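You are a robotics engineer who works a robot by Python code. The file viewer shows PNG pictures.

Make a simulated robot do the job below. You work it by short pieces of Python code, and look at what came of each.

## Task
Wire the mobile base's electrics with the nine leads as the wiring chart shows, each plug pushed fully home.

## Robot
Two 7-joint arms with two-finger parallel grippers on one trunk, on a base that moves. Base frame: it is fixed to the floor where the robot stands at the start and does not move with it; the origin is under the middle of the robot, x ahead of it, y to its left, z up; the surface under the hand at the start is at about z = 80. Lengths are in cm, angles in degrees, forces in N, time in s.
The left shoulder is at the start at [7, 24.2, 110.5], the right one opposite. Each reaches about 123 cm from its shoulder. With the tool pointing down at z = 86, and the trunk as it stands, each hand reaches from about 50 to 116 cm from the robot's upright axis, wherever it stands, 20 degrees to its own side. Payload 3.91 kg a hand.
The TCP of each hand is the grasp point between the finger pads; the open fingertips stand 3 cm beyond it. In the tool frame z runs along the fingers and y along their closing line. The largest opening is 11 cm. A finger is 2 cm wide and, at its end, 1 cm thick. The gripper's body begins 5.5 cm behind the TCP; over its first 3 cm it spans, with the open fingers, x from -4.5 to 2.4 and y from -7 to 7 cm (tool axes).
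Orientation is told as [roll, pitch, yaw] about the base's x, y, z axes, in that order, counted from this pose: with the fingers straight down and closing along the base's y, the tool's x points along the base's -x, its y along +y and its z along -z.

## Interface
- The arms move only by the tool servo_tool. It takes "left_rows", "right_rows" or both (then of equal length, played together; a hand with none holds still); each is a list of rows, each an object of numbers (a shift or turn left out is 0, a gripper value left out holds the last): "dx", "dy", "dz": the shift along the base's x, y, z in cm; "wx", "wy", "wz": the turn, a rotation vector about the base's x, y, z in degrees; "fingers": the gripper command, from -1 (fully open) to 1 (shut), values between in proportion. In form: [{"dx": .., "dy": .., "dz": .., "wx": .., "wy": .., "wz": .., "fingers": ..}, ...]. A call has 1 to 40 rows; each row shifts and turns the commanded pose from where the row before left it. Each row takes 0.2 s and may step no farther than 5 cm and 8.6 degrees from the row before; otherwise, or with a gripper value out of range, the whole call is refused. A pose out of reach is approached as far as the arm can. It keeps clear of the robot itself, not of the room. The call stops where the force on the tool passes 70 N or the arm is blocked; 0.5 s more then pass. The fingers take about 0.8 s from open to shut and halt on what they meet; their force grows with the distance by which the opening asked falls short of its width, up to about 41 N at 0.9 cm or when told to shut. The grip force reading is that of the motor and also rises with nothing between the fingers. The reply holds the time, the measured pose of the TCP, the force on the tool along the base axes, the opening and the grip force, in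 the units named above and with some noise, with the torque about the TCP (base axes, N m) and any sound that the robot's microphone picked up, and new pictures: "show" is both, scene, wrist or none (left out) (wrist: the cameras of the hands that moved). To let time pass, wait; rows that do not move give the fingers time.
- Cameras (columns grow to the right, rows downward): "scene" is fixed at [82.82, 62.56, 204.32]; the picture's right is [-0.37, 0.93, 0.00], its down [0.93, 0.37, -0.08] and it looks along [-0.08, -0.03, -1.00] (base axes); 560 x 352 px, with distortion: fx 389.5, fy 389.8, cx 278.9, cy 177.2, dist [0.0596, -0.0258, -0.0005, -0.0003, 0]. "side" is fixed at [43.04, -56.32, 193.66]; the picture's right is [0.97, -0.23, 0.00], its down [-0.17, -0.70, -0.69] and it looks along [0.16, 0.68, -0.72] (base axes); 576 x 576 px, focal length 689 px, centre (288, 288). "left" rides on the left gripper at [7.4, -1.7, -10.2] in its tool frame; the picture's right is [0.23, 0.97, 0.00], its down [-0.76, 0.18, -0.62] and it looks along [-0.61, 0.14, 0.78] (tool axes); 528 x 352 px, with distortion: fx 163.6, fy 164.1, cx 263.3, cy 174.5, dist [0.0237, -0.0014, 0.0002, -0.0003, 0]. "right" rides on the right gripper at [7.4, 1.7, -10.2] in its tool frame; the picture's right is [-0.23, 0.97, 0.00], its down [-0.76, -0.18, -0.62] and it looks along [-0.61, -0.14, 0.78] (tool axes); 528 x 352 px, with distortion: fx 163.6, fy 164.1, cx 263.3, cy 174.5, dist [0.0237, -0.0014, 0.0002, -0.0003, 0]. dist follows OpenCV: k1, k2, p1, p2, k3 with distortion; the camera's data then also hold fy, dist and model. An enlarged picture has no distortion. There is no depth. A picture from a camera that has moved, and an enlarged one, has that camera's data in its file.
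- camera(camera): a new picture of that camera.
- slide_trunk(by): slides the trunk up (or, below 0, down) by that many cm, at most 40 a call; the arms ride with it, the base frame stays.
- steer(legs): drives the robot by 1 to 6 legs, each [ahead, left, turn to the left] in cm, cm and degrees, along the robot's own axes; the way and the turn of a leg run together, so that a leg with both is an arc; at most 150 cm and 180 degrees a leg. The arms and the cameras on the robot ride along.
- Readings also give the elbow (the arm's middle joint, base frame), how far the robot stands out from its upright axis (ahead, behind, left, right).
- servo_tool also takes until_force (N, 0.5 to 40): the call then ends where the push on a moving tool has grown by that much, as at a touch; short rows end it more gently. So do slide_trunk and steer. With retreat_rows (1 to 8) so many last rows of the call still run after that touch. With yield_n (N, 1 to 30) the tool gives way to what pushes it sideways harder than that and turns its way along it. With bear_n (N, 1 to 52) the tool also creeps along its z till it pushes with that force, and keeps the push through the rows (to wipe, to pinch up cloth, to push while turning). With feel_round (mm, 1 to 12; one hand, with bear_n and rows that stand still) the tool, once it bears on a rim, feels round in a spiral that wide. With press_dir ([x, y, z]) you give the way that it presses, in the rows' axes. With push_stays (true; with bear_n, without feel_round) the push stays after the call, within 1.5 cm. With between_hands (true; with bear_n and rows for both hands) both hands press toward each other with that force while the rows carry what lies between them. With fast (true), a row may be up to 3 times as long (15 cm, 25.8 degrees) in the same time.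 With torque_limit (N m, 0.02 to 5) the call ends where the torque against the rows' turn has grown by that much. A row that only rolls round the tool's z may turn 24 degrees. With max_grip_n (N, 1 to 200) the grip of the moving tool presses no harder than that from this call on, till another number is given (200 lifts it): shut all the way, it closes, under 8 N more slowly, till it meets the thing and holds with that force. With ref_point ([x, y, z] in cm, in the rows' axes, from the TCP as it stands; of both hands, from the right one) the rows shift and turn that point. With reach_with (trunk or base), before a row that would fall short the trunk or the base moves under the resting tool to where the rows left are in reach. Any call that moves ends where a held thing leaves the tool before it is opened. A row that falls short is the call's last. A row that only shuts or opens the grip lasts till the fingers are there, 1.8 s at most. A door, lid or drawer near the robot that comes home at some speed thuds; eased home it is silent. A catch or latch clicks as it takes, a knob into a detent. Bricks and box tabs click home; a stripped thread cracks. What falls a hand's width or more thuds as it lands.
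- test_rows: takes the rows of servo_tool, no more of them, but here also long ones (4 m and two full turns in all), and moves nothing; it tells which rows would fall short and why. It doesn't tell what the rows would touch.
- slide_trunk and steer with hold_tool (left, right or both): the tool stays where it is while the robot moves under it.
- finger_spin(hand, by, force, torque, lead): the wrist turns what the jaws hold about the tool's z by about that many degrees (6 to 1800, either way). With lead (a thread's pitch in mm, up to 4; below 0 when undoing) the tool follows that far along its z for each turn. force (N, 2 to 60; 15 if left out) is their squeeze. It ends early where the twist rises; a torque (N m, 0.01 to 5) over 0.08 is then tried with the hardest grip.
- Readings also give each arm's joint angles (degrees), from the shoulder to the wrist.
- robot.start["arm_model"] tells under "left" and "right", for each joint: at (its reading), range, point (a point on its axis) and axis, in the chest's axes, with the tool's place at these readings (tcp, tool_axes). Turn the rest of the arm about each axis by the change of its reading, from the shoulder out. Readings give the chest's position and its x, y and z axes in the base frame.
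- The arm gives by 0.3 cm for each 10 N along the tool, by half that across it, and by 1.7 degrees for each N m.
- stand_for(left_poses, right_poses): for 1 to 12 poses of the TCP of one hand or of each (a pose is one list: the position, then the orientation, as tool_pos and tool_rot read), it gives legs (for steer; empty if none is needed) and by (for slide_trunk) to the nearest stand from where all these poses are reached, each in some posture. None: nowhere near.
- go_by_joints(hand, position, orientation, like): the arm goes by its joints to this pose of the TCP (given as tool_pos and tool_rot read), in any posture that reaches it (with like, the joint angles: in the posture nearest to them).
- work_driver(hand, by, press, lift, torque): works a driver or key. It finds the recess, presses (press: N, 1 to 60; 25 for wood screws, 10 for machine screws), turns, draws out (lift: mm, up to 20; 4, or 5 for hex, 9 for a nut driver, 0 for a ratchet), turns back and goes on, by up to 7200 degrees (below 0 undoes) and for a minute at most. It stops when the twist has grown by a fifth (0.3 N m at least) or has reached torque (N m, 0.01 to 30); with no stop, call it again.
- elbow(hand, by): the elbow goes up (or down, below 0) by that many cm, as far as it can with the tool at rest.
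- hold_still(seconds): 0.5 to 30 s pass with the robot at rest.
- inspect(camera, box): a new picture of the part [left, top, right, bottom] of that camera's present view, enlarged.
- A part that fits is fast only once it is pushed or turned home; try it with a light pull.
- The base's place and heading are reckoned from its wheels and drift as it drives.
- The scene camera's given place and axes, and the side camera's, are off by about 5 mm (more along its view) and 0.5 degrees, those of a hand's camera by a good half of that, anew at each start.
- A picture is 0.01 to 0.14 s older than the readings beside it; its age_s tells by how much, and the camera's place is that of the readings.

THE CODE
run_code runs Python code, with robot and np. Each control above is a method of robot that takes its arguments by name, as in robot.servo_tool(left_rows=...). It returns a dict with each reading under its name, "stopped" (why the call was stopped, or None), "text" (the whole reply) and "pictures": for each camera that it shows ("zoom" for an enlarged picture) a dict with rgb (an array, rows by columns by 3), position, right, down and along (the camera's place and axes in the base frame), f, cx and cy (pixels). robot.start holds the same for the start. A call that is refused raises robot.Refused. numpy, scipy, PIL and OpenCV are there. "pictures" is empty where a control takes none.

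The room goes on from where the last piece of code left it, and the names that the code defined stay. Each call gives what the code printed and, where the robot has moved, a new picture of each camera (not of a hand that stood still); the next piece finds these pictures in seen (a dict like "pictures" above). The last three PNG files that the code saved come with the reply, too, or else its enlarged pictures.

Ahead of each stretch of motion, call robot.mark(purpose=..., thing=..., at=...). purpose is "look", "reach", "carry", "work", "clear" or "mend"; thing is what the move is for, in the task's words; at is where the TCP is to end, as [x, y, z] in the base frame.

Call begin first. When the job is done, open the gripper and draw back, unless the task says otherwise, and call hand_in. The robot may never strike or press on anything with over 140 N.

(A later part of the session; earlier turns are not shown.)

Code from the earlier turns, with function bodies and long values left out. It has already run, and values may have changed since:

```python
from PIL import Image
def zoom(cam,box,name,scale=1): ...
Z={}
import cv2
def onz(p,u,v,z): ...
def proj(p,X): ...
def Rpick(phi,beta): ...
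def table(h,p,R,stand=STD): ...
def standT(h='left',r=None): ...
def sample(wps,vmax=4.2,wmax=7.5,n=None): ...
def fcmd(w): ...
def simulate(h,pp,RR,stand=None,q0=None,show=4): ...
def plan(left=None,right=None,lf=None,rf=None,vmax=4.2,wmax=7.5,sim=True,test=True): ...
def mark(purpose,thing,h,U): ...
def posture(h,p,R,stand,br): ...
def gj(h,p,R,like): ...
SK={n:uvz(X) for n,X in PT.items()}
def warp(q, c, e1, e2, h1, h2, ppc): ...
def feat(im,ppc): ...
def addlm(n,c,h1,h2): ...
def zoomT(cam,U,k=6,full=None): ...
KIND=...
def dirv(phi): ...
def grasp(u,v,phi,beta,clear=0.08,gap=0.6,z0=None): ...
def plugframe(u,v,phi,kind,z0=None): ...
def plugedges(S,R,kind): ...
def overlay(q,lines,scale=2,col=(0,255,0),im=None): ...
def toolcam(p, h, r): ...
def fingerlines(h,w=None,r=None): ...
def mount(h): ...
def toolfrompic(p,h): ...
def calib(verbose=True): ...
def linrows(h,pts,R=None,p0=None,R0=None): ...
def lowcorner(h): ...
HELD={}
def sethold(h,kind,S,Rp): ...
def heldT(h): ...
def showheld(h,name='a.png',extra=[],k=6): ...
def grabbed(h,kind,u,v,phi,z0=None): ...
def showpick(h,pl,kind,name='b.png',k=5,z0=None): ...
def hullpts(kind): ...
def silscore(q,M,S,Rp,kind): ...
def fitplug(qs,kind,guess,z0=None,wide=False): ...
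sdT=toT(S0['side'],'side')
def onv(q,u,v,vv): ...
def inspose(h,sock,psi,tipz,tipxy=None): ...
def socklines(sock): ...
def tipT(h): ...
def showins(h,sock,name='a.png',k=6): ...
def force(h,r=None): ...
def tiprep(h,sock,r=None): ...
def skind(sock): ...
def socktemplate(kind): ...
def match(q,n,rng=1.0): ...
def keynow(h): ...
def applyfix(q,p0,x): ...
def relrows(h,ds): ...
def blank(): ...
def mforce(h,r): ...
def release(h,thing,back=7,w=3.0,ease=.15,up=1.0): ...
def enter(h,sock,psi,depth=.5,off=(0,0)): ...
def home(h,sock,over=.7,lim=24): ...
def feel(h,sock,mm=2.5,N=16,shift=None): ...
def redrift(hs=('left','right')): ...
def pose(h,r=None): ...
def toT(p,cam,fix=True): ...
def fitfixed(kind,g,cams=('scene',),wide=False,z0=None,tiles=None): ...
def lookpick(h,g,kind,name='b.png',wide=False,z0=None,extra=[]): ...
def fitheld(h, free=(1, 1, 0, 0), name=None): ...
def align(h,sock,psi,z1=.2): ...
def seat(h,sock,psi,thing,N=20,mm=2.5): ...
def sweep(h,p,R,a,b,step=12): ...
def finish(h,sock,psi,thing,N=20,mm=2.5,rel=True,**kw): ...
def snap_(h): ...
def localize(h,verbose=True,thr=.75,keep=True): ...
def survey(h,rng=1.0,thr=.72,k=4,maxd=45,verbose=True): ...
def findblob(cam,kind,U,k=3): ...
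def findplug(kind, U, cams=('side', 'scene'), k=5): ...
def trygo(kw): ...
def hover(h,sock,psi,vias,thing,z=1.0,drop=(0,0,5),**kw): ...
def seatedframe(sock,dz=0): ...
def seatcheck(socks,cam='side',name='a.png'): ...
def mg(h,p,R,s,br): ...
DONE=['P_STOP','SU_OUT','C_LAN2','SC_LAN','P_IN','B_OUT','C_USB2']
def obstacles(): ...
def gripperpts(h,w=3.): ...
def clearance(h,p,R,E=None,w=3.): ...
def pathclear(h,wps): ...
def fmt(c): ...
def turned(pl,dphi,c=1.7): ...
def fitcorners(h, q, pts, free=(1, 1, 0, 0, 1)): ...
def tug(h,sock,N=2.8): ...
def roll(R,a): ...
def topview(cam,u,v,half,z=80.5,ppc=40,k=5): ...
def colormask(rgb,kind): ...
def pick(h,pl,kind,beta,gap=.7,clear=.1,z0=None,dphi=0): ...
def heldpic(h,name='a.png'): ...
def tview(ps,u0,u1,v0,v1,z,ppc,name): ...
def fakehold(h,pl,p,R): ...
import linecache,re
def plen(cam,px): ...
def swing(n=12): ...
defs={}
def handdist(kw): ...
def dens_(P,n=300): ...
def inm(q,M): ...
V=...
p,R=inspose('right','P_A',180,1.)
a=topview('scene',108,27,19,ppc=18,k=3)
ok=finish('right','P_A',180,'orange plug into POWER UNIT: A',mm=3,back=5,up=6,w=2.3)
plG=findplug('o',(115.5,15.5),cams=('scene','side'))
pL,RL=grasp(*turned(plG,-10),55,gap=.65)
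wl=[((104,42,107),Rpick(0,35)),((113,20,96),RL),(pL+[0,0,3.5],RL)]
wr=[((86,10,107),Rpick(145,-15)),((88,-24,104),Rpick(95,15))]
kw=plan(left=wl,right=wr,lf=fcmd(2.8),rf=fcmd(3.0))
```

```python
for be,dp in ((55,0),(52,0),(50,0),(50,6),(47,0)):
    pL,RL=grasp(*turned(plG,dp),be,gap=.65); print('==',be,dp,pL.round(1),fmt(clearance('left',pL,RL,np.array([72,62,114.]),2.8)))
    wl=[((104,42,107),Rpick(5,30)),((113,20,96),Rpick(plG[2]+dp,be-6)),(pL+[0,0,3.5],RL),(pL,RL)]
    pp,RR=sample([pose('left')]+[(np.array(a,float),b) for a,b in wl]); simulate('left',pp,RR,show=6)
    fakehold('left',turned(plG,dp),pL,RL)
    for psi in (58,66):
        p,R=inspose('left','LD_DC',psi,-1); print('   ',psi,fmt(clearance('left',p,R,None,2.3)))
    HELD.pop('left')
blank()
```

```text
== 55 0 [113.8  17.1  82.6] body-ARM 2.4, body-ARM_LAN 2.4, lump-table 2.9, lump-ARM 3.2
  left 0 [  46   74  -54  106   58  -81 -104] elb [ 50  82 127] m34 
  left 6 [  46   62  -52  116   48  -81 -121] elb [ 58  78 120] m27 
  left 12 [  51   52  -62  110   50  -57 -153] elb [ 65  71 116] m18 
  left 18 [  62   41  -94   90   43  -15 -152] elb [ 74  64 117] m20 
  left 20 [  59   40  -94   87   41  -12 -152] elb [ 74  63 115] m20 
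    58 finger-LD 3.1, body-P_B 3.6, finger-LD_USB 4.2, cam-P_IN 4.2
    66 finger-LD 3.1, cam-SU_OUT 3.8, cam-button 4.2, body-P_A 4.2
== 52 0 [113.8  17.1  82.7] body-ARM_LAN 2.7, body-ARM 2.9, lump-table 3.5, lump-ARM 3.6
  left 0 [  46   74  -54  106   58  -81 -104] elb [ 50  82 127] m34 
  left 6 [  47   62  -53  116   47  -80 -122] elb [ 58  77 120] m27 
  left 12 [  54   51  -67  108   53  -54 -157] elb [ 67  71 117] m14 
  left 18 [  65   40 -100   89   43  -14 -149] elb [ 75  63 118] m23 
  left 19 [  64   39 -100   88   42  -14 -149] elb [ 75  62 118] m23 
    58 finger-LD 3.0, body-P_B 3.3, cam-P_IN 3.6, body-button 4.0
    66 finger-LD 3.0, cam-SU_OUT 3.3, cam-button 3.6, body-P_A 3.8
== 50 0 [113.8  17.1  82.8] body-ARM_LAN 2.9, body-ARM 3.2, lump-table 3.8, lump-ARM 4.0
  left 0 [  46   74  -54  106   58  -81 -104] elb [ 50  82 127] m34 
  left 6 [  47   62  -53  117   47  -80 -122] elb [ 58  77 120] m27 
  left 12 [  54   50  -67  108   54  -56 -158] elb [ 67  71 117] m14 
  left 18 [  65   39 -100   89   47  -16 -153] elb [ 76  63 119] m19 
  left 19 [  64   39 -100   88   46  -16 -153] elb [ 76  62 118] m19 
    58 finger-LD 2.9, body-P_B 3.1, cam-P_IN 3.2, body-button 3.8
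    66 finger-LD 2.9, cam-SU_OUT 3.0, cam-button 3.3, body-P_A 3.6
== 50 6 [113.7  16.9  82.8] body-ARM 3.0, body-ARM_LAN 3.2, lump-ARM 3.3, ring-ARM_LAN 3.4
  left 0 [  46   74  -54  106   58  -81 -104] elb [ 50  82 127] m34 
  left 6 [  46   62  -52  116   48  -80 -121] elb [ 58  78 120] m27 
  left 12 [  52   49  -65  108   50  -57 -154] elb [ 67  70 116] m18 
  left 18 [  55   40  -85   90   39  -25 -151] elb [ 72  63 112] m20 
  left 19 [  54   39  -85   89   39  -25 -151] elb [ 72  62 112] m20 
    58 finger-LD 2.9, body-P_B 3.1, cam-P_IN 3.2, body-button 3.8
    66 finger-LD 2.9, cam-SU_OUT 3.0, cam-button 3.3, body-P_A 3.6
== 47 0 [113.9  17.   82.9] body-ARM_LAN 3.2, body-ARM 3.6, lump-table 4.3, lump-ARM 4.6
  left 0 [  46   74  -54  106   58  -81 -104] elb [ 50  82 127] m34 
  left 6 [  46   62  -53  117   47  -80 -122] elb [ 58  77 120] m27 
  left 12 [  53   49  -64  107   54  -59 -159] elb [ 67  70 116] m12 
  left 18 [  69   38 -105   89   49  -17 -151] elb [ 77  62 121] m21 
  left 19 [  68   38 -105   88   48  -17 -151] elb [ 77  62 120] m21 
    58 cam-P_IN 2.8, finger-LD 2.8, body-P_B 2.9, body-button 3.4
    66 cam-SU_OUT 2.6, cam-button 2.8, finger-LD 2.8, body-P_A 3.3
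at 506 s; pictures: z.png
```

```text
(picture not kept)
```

```python
BE,DPH=51,2
pL,RL=grasp(*turned(plG,DPH),BE,gap=.65)
wl=[((105,42,107),Rpick(10,32)),((114,20,96),Rpick(-32,47)),(pL+[0,0,3.5],RL)]
wr=[((85,10,107),Rpick(145,-15)),((85,-14,102),Rpick(100,20)),((86,-26,96),Rpick(78,40))]
c1=pathclear('left',wl); c2=pathclear('right',wr)
kw=plan(left=wl,right=wr,lf=fcmd(2.8),rf=fcmd(6.0),test=False); hd=handdist(kw); print(hd.min())
if min(c1,c2)>3.5 and hd.min()>22:
    mark('reach','second plug of the orange lead for LEFT DRIVE: DC','left',pL+[0,0,3.5]); r=trygo(kw)
    plG2=lookpick('left',plG,'o','b.png')
    Z['s']=zoom('side',[200,195,340,335],'a.png',1.3); Z['c']=zoom('scene',[220,105,340,190],'c.png',1.5)
```

```text
path clearance 4.3 body-ARM_LAN at row 17/17
path clearance 11.7 finger-P_A at row 1/21
  left 0 [  46   74  -54  106   58  -81 -104] elb [ 50  82 127] m34 
  left 4 [  45   68  -51  113   51  -83 -109] elb [ 54  80 123] m31 
  left 8 [  44   58  -50  116   42  -82 -121] elb [ 59  75 117] m27 
  left 12 [  46   49  -55  112   37  -71 -134] elb [ 65  70 113] m32 
  left 16 [  47   42  -61  102   39  -51 -151] elb [ 68  65 110] m21 
  left 20 [  60   41  -89   92   45  -23 -154] elb [ 73  64 116] m18 
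  left 21 [  61   41  -92   91   45  -21 -154] elb [ 74  64 117] m18 
  right 0 [  87  -10 -115  106 -133   88  -54] elb [ 89  -5 133] m13 
  right 4 [  87    5 -108  116 -123   94  -50] elb [ 90 -18 134] m21 
  right 8 [  86   25 -101  124 -110   92  -43] elb [ 86 -37 134] m19 
  right 12 [  82   45  -98  128 -102   80  -37] elb [ 76 -53 131] m16 
  right 16 [ 74  64 -95 127 -94  61 -39] elb [ 62 -65 130] m17 
  right 20 [ 66  77 -96 121 -80  38 -50] elb [ 51 -69 131] m23 
  right 21 [ 63  77 -93 120 -78  37 -52] elb [ 50 -69 130] m23 
rows 21
31.0
left p [113.76  16.99  86.08] F [-1.1  0.2  0. ] w 2.81 gf 0.0 q [  56   42  -85   93   45  -24 -158] elb [ 72.  64. 114.]
right p [ 86.06 -26.07  96.06] F [0.3 0.  0.1] w 5.99 gf 0.1 q [  71   78 -102  122  -78   35  -51] elb [ 51. -70. 132.]
   left joints allow a turn about the tool's z of : [140.0, -300.0]
   right joints allow a turn about the tool's z of : [220.0, -120.0]
plug (116.42, 14.68, 312.6) was (116.28, 14.42, 312.8)
at 512 s; pictures: scene, right, left, side, b.png, a.png, c.png
```

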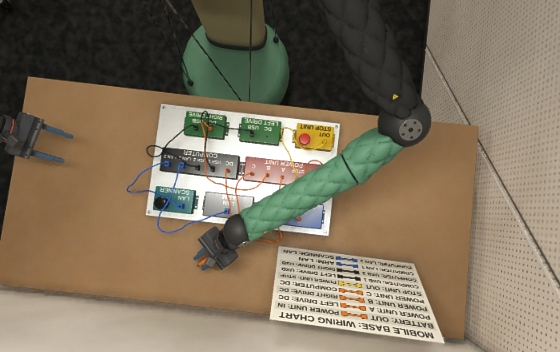

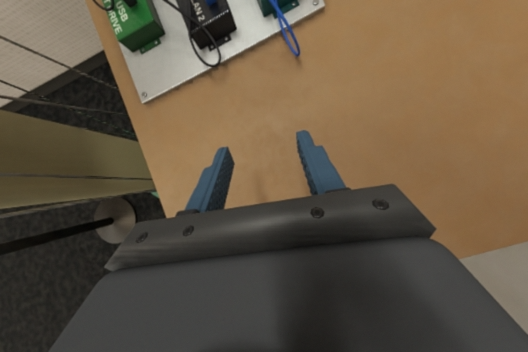

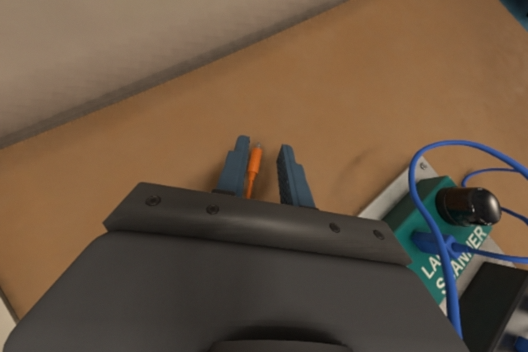

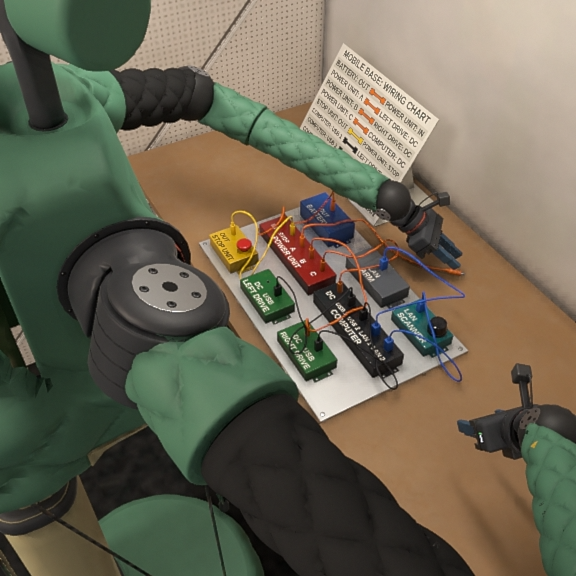

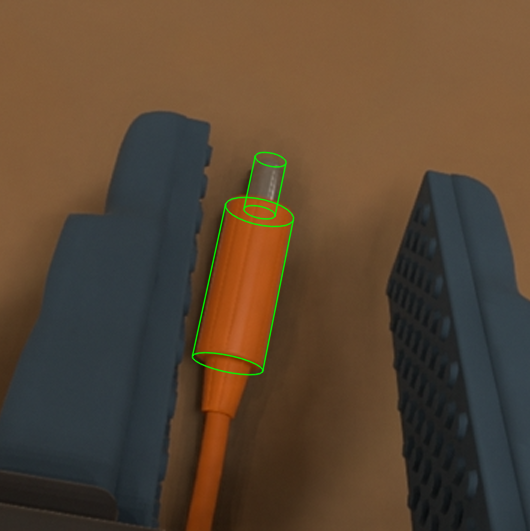

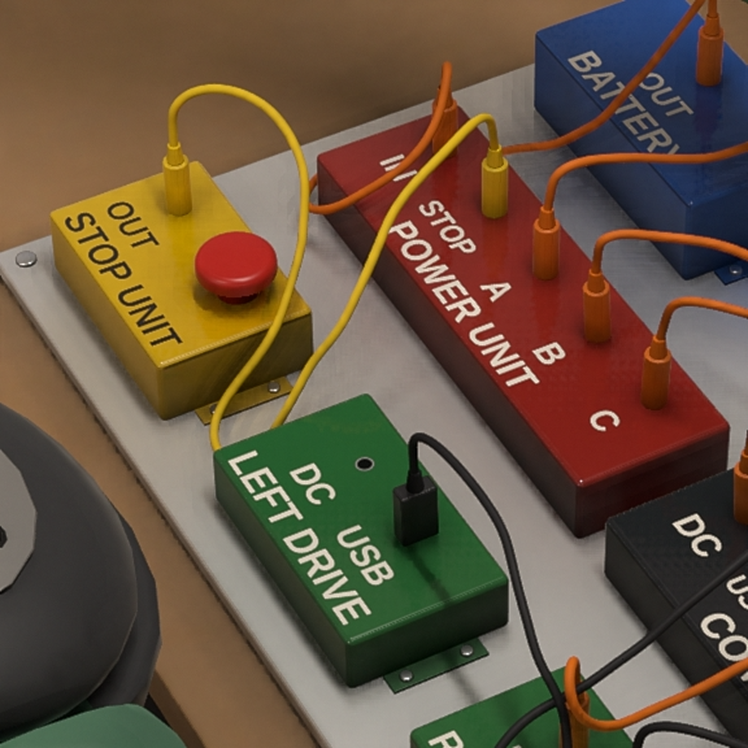

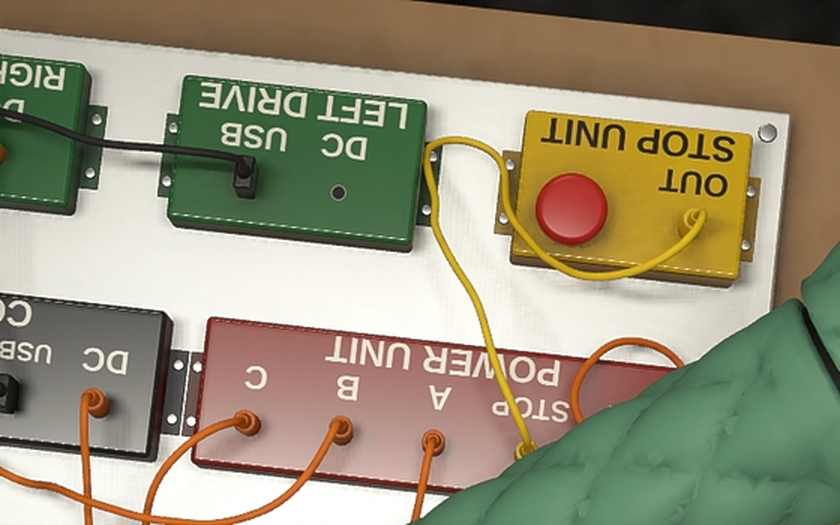

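```python
mark('reach','second plug of the orange lead for LEFT DRIVE: DC','left',grasp(*turned(plG2,DPH),BE)[0])
if pick('left',plG2,'o',BE,gap=.65,dphi=DPH):
    fitheld('left'); qh=heldpic('left'); p0,R0=pose('left'); PSI=62
    p,R=inspose('left','LD_DC',PSI,1.)
    V=[(p0+[1,2,8],Rpick(-38,47)),([106,27,102],Rpick(-5,20)),([89,33,103],Rpick(38,-24))]
    pathclear('left',V+[(p+[0,0,7],R),(p,R)]); print(fmt(clearance('left',p-[0,0,2.],R,w=2.3)))
    kw=plan(left=V+[(p+[0,0,7],R),(p,R)],vmax=3.3,test=True)
```

```text
pre [ 0.03 -0.03  0.48] [ 0.1 -0.5  0.2] plug moved [-0.05 -0.07] -0.1
left p [113.87  17.38  82.79] F [-0.6  0.4 -0.5] w 1.04 gf 41.0 q [  58   41  -91   90   41  -19 -152] elb [ 73.  63. 115.]
   left joints allow a turn about the tool's z of : [140.0, -320.0]
err [-0.06  0.09  0.03] corner [115.08  16.17  80.13]
held fit [0.003 0.013 0.    0.   ]
path clearance 3.4 body-ARM_LAN at row 1/24
finger-LD 3.1, body-P_B 3.7, body-P_A 3.9, body-button 4.0
  left 0 [  60   40  -95   88   42  -17 -151] elb [ 74  63 116] m21 
  left 4 [  68   44  -94   97   43  -33 -140] elb [ 75  66 122] m31 
  left 8 [  76   48  -95  108   54  -63 -123] elb [ 74  69 128] m36 
  left 12 [  78   52  -94  111   74  -77 -110] elb [ 72  71 130] m33 
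  left 16 [ 77  57 -92 112  94 -81 -98] elb [ 68  74 130] m31 
  left 20 [ 69  67 -91 122 105 -70 -81] elb [ 59  80 129] m21 
  left 24 [  65   70 -101  124  105  -53  -80] elb [ 55  81 128] m20 
  left 26 [ 61  69 -99 122 103 -52 -81] elb [ 56  80 126] m22 
rows 26
test: every row is in reach
at 514 s; pictures: scene, left, side, a.png
```

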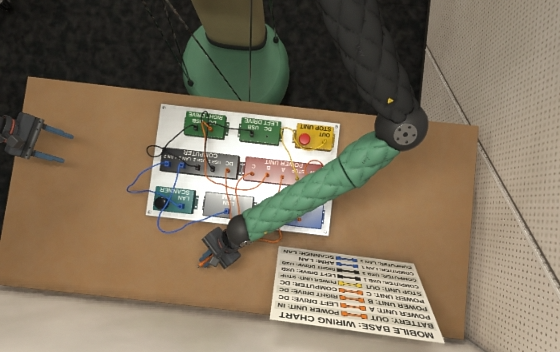

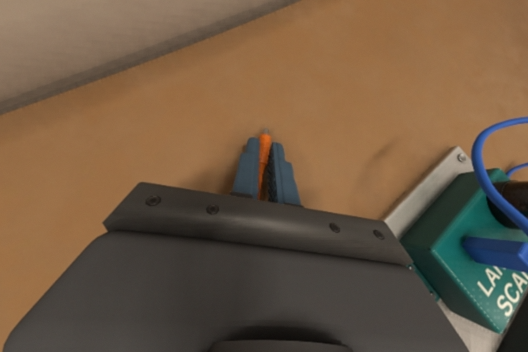

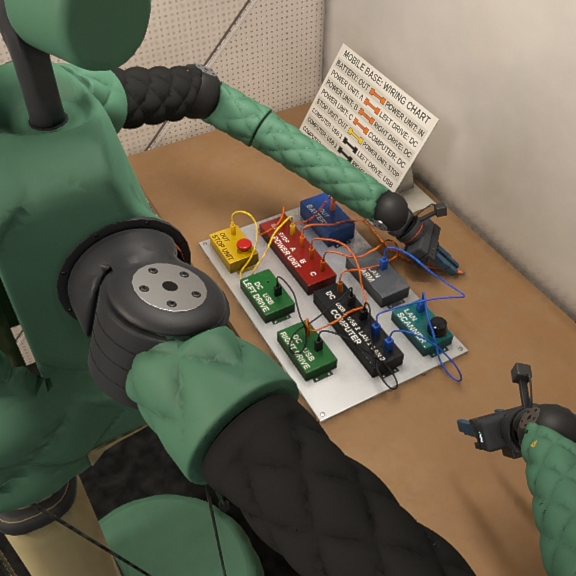

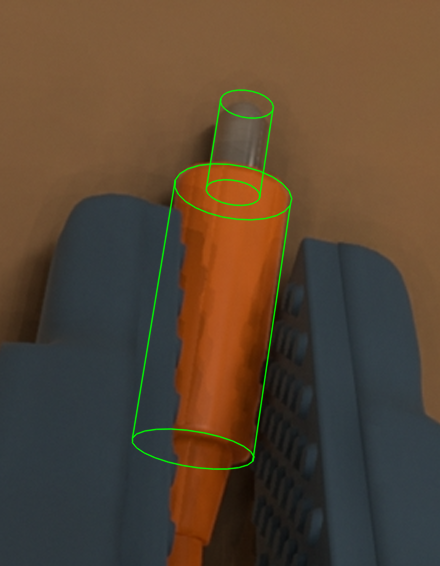

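```python
ok=hover('left','LD_DC',PSI,V,'orange plug into LEFT DRIVE: DC',drop=(0,0,7),vmax=3.2,sim=False); print(ok)
```

```text
rows 26
left p [75.46 32.8  89.43] F [-0.2 -0.5 -0.5] w 1.03 gf 41.3 q [ 48  70 -84 123  99 -56 -80] elb [ 53.  81. 123.]
   left joints allow a turn about the tool's z of : [90.0, -250.0]
loc left [ 0.02 -0.1   0.12 -0.02  0.29 -0.29] C_DC.t:0.3 C_USB1.t:0.2 C_USB2.t:0.4 LD_DC.t:0.4 P_B.t:0.2
tip-sock [-0.05  0.07  1.04] seat gap 2.04 F [-0.2 -0.5 -0.5] w 1.03
True
at 520 s; pictures: scene, left, side, c.png
```

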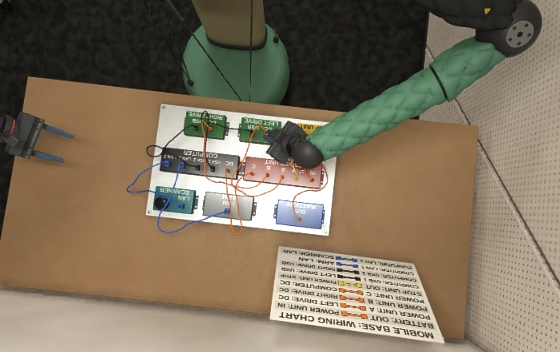

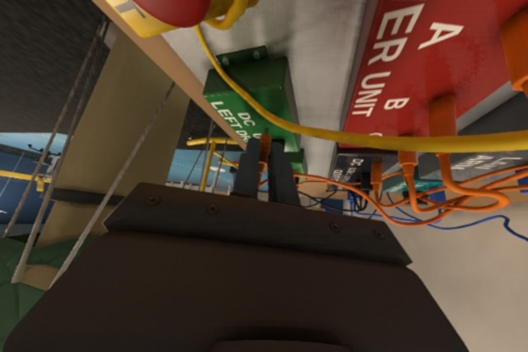

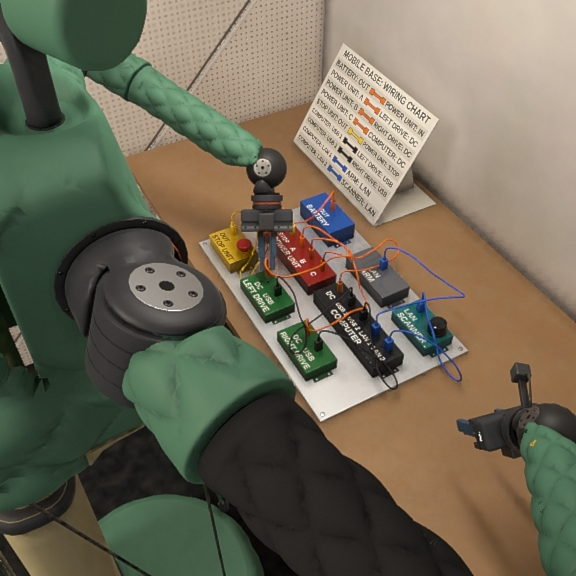

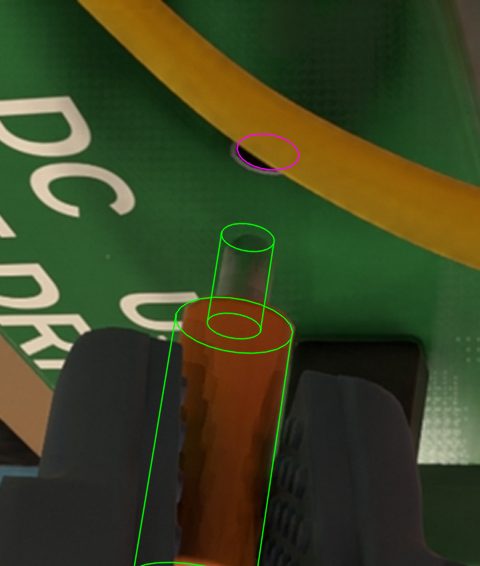

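```python
ok=finish('left','LD_DC',PSI,'orange plug into LEFT DRIVE: DC',mm=3,back=6,up=6,w=2.3); print(ok)
if ok: DONE.append('LD_DC')
```

```text
tip-sock [ 0.07 -0.07  0.24] seat gap 1.24 F [ 0.  -0.2 -0.8] w 1.03
tip-sock [-0.05 -0.07 -0.96] seat gap 0.04 F [ 0.2 -1.2  1.6] w 1.03
   the left tool went since the first touch : [0.06, 0.15, -0.71]
   heard : snap
  STOP: stopped in row 3 (left hand): it sank and bears again, or is held from two sides; the commanded pose is now th
tug: stopped in row 6 (left hand): th F0 [ 0.2 -1.2  1.6] F [ 0.3  1.9 -1.1] rose 0.01 None
tip-sock [-0.05 -0.06 -0.95] seat gap 0.05 F [ 0.3  1.9 -1.1] w 1.03
left p [77.43 36.45 97.79] F [ 0.   0.5 -0.8] w 2.31 gf 0.0 q [ 50  75 -77 124 110 -63 -84] elb [ 50.  83. 127.]
   left joints allow a turn about the tool's z of : [90.0, -260.0]
True
at 529 s; pictures: scene, left, side, a.png
```

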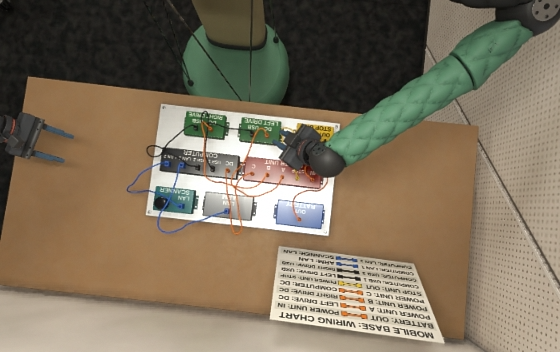

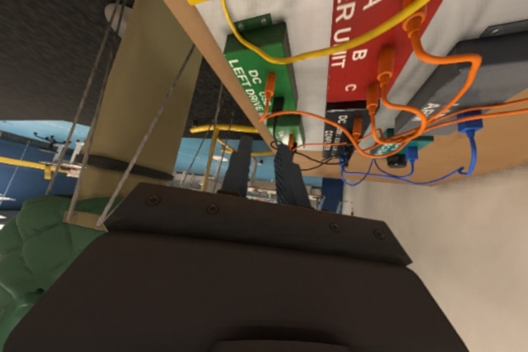

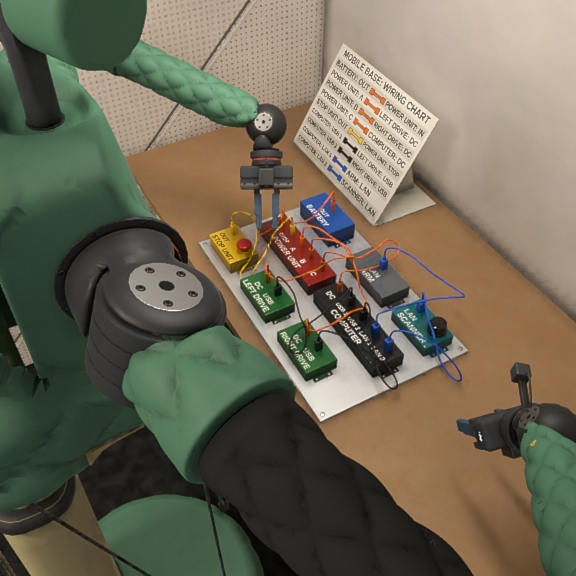

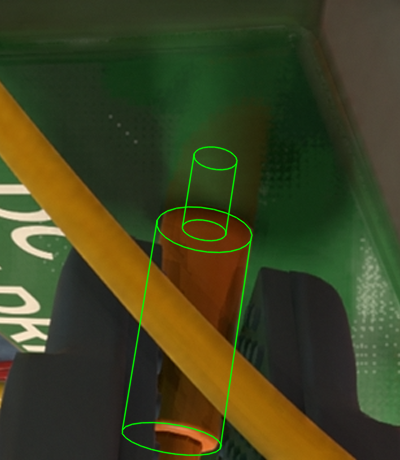

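```python
print(len(DONE),DONE)
seatcheck(['SU_OUT','LD_DC','LD_USB','RD_DC','RD_USB','B_OUT'],'side','a.png')
seatcheck(['P_IN','P_STOP','P_A','P_B','P_C','C_DC'],'side','b.png')
seatcheck(['C_USB1','C_USB2','C_LAN1','C_LAN2','ARM_LAN','SC_LAN'],'side','c.png')
```

```text
18 ['P_STOP', 'SU_OUT', 'C_LAN2', 'SC_LAN', 'P_IN', 'B_OUT', 'C_USB2', 'RD_USB', 'C_USB1', 'LD_USB', 'C_LAN1', 'ARM_LAN', 'C_DC', 'P_C', 'P_B', 'RD_DC', 'P_A', 'LD_DC']
at 529 s; pictures: a.png, b.png, c.png
```

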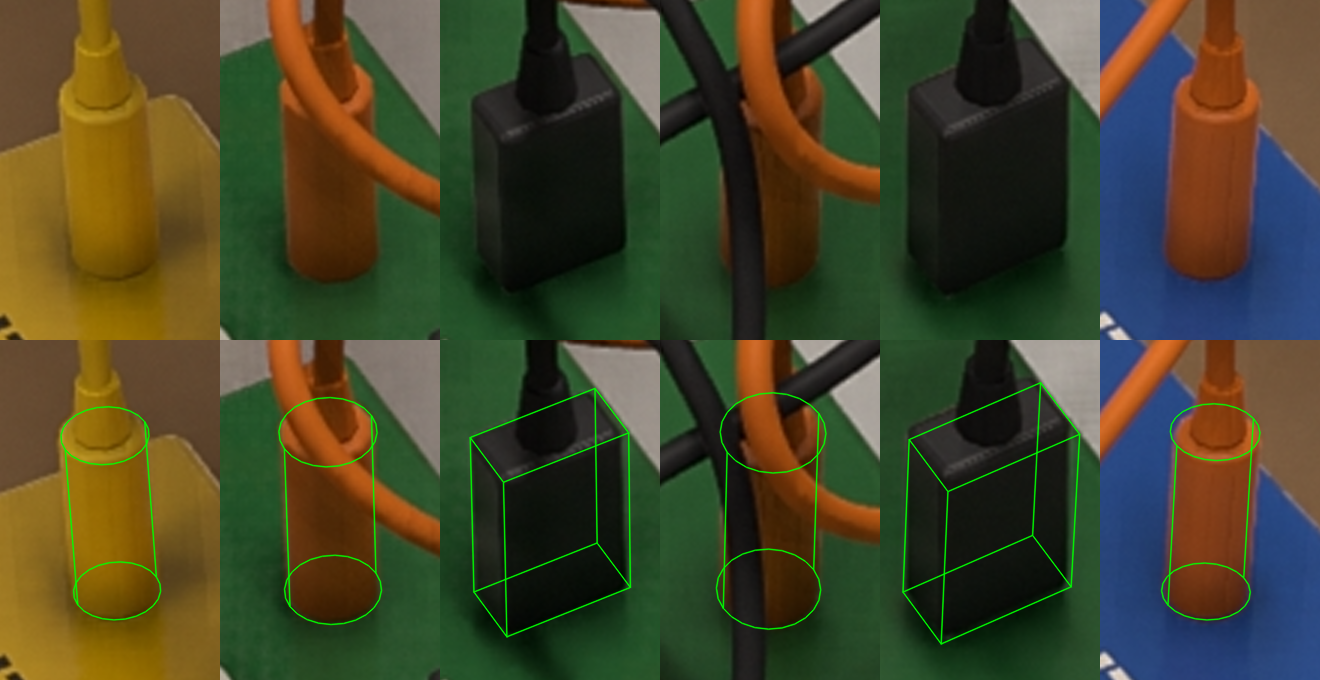

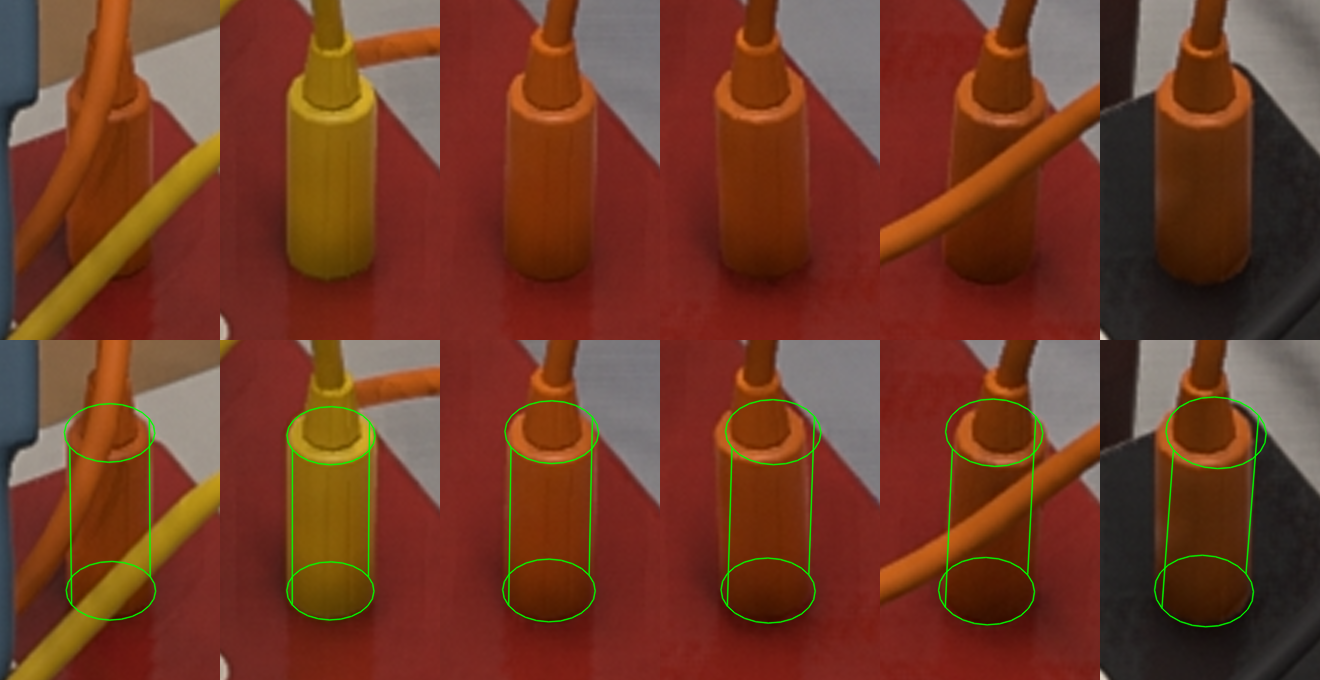

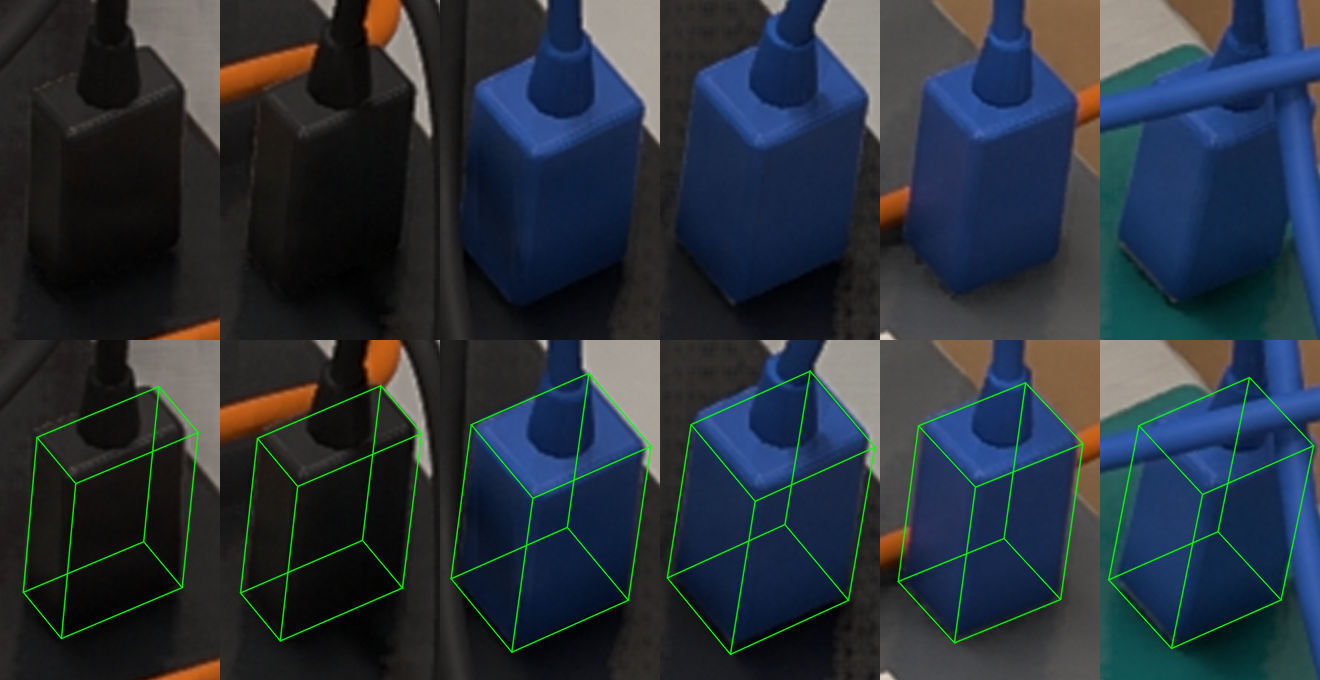

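```python
for cam in ('right','left'):
    q=toT(robot.camera(camera=cam)['pictures'][cam],cam)
    print(cam,{s:proj(q,SK[s])[0].round().tolist() for s in('C_LAN1','C_LAN2','SC_LAN','ARM_LAN','RD_USB')})
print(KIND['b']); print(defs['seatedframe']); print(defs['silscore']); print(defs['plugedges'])
seatcheck(['C_LAN1','C_LAN2','ARM_LAN','SC_LAN'],'scene','a.png')
Z['t']=zoom('right',[180,0,300,60],'b.png',2)
tiles=[]
for s in ('C_LAN1','C_LAN2','ARM_LAN','SC_LAN'):
    q=toT(zoomT('side',SK[s]+[0,0,1],6),'side'); c=proj(q,SK[s]+[0,0,.6])[0].astype(int); im=q['rgb'][c[1]-45:c[1]+45,c[0]-45:c[0]+45]
    tiles.append(cv2.resize((255*(im/255.)**.6).astype(np.uint8),None,fx=3.8,fy=3.8,interpolation=cv2.INTER_CUBIC))
Image.fromarray(np.hstack(tiles)).save('c.png')
```

```text
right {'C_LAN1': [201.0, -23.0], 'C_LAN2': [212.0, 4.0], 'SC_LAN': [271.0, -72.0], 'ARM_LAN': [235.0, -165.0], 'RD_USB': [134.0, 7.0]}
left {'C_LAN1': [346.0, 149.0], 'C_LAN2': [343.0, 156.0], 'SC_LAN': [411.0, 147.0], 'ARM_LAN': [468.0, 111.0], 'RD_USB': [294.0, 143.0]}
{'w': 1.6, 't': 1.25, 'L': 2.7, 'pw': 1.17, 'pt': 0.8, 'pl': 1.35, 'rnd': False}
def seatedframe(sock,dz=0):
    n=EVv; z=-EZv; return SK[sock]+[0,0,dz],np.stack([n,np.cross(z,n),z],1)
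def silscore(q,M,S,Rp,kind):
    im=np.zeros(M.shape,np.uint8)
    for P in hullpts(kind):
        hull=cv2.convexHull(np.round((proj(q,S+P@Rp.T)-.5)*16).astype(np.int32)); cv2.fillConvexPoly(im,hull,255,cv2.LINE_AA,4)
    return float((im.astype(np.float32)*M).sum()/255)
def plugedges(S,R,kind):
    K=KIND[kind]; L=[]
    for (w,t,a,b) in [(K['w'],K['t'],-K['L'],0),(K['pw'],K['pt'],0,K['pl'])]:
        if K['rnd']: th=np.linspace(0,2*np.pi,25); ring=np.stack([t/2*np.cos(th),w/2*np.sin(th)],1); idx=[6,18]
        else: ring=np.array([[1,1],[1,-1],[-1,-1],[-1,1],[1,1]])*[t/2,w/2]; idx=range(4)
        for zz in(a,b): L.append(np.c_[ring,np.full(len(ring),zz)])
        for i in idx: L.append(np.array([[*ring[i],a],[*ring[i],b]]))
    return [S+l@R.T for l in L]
at 529 s; pictures: a.png, b.png, c.png
```

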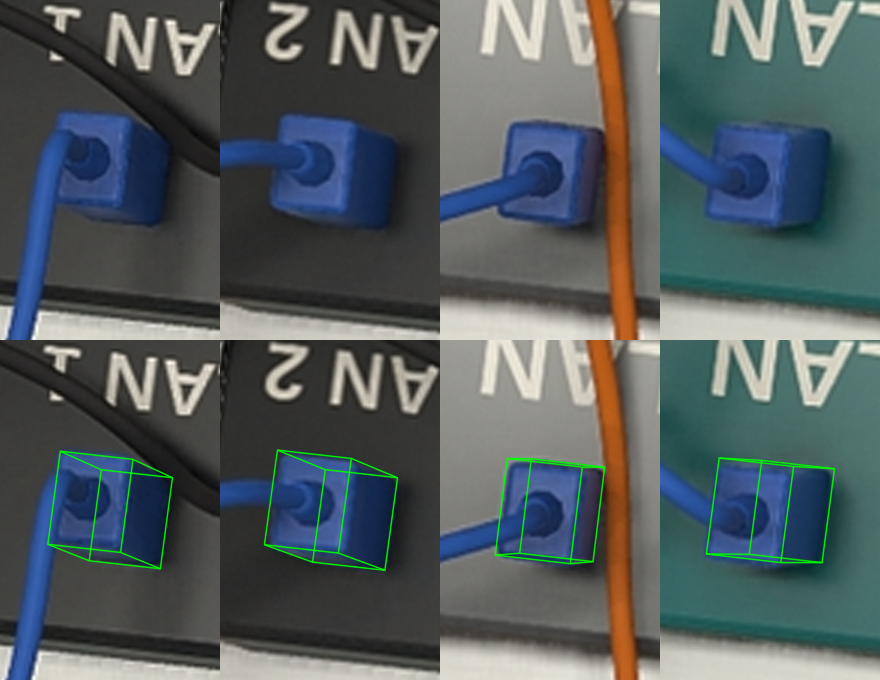

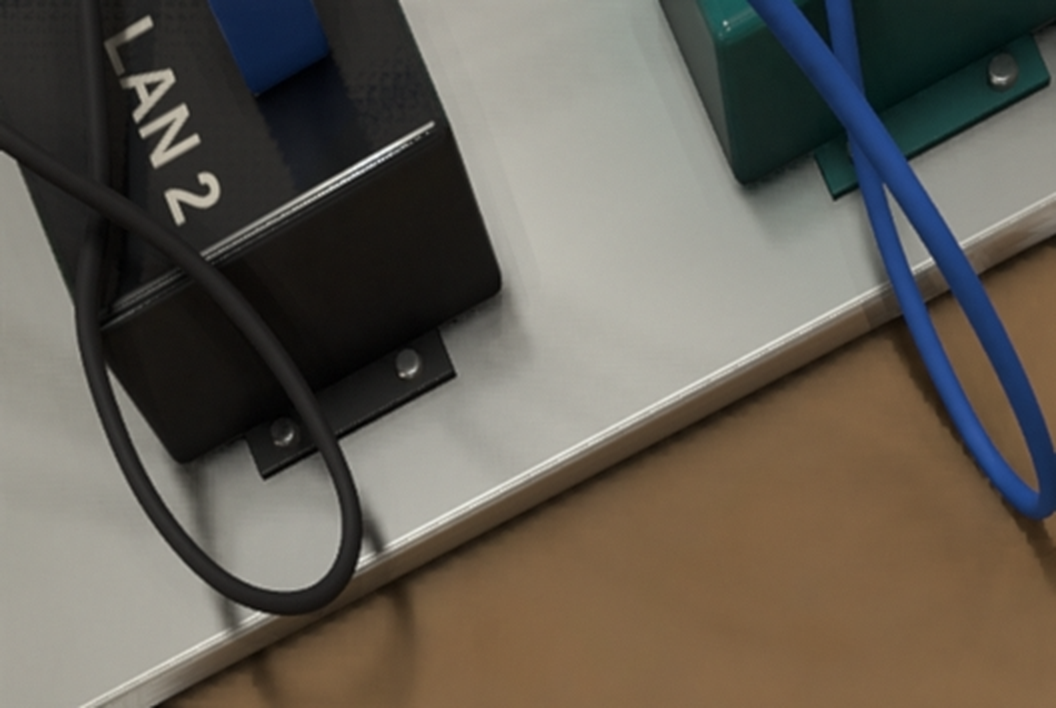

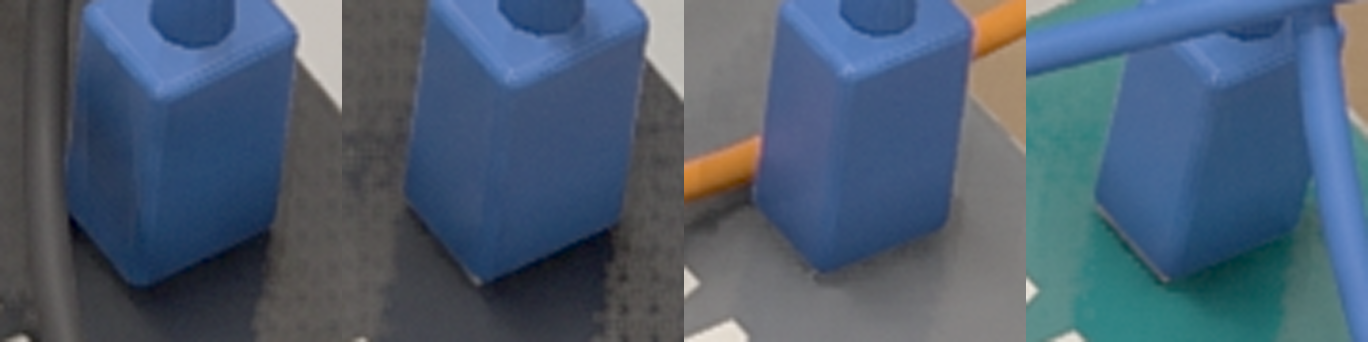

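```python
localize('left')
tiles=[]
for s in ('ARM_LAN','SC_LAN','C_LAN2'):
    S,Rp=seatedframe(s); q=toT(zoomT('left',S+[0,0,1.5],6),'left'); c=proj(q,S+[0,0,1.4])[0]
    im0=cv2.resize((255*(q['rgb']/255.)**.7).astype(np.uint8),None,fx=3,fy=3,interpolation=cv2.INTER_CUBIC); im=overlay(q,plugedges(S,Rp,'b')[:6],scale=3,im=im0.copy())
    c=np.clip((c*3).astype(int),[180,170],[im.shape[1]-180,im.shape[0]-170]); tiles.append(np.vstack([x[c[1]-170:c[1]+170,c[0]-180:c[0]+180] for x in(im0,im)]))
Image.fromarray(np.hstack(tiles)).save('a.png')
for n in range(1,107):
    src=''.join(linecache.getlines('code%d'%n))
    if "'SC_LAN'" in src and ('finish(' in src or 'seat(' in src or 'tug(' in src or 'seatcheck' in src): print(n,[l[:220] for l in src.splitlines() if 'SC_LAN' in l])
print({s:SK[s].round(2).tolist() for s in('SC_LAN','ARM_LAN','C_LAN1','C_LAN2','RD_USB','RD_DC','LD_DC','B_OUT')})
```

```text
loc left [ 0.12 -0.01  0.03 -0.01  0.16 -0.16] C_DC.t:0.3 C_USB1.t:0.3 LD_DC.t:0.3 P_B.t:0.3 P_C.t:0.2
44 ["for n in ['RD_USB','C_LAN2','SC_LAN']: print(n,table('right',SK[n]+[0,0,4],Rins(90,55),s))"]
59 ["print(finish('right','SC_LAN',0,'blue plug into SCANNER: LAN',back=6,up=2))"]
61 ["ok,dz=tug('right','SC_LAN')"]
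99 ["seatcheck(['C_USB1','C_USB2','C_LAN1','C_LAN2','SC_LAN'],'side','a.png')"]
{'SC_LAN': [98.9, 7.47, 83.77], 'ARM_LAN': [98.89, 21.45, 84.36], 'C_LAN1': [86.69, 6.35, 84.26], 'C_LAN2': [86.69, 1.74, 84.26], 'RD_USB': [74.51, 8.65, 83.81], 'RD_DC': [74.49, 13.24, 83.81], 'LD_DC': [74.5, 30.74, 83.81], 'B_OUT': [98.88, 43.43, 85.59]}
at 529 s; pictures: a.png
```

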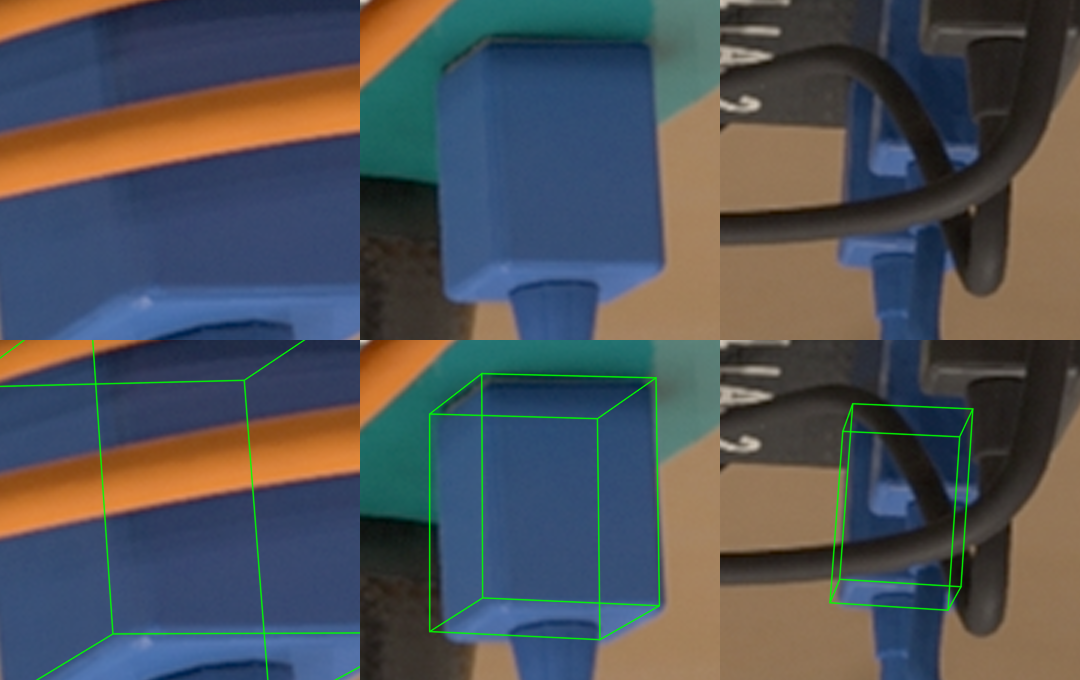

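```python
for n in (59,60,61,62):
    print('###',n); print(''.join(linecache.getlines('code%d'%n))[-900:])
tiles=[]
for s in ('SC_LAN','C_LAN2','C_LAN1','ARM_LAN'):
    ims=[]
    for k in range(6):
        q=toT(zoomT('side',SK[s]+[0,0,1],6),'side'); ims.append(q['rgb'].astype(float))
    c=proj(q,SK[s]+[0,0,.2])[0].astype(int); im=np.mean(ims,0)[c[1]-32:c[1]+32,c[0]-40:c[0]+40]
    tiles.append(cv2.resize((255*(im/255.)**.6).astype(np.uint8),None,fx=7,fy=7,interpolation=cv2.INTER_CUBIC))
Image.fromarray(np.vstack([np.hstack(tiles[:2]),np.hstack(tiles[2:])])).save('a.png')
ims=[]
for k in range(6):
    q=toT(zoomT('left',SK['SC_LAN']+[0,0,1],6),'left'); ims.append(q['rgb'].astype(float))
c=proj(q,SK['SC_LAN']+[0,0,.3])[0].astype(int); im=np.mean(ims,0)[c[1]-40:c[1]+40,c[0]-60:c[0]+60]
Image.fromarray(cv2.resize((255*(im/255.)**.7).astype(np.uint8),None,fx=7,fy=7,interpolation=cv2.INTER_CUBIC)[::-1,::-1]).save('b.png')
d=q['position']-SK['SC_LAN']; print('view from',d.round(1),'elev',np.degrees(np.arctan2(d[2],np.hypot(*d[:2]))).round(1))
```

```text
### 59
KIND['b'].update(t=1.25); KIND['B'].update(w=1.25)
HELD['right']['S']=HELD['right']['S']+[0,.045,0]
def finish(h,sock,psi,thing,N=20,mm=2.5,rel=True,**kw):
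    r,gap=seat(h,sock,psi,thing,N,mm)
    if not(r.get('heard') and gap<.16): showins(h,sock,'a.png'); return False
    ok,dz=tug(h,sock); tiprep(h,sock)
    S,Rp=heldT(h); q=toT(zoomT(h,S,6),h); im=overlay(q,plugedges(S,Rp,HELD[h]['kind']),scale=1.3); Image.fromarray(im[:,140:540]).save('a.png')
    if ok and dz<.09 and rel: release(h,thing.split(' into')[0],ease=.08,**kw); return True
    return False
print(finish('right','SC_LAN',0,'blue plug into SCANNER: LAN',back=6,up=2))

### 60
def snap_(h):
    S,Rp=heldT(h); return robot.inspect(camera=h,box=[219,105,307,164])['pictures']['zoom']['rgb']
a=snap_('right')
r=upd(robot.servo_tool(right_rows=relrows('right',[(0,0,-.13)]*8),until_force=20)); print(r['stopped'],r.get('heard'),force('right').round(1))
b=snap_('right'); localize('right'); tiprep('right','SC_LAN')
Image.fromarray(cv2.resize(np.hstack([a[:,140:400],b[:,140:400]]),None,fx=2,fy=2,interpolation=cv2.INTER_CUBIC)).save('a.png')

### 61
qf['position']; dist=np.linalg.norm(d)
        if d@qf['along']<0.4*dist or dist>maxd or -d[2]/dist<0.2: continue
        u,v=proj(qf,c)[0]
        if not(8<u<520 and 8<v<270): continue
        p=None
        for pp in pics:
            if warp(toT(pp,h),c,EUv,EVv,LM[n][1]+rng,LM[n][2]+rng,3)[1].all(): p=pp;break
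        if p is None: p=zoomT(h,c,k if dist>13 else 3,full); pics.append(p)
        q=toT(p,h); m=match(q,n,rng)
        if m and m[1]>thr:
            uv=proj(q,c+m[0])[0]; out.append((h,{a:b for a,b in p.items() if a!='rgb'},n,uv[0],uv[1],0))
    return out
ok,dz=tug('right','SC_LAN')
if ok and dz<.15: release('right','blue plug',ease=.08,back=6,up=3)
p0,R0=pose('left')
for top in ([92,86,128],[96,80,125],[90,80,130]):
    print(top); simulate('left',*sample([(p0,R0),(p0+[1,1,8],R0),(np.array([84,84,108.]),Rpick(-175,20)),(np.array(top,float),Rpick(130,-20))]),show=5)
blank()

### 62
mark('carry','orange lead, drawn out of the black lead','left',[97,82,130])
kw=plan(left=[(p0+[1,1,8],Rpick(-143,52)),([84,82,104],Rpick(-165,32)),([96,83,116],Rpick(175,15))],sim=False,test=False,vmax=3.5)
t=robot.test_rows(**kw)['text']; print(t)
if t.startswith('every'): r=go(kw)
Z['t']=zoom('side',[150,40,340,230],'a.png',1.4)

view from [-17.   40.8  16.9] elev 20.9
at 529 s; pictures: a.png, b.png
```

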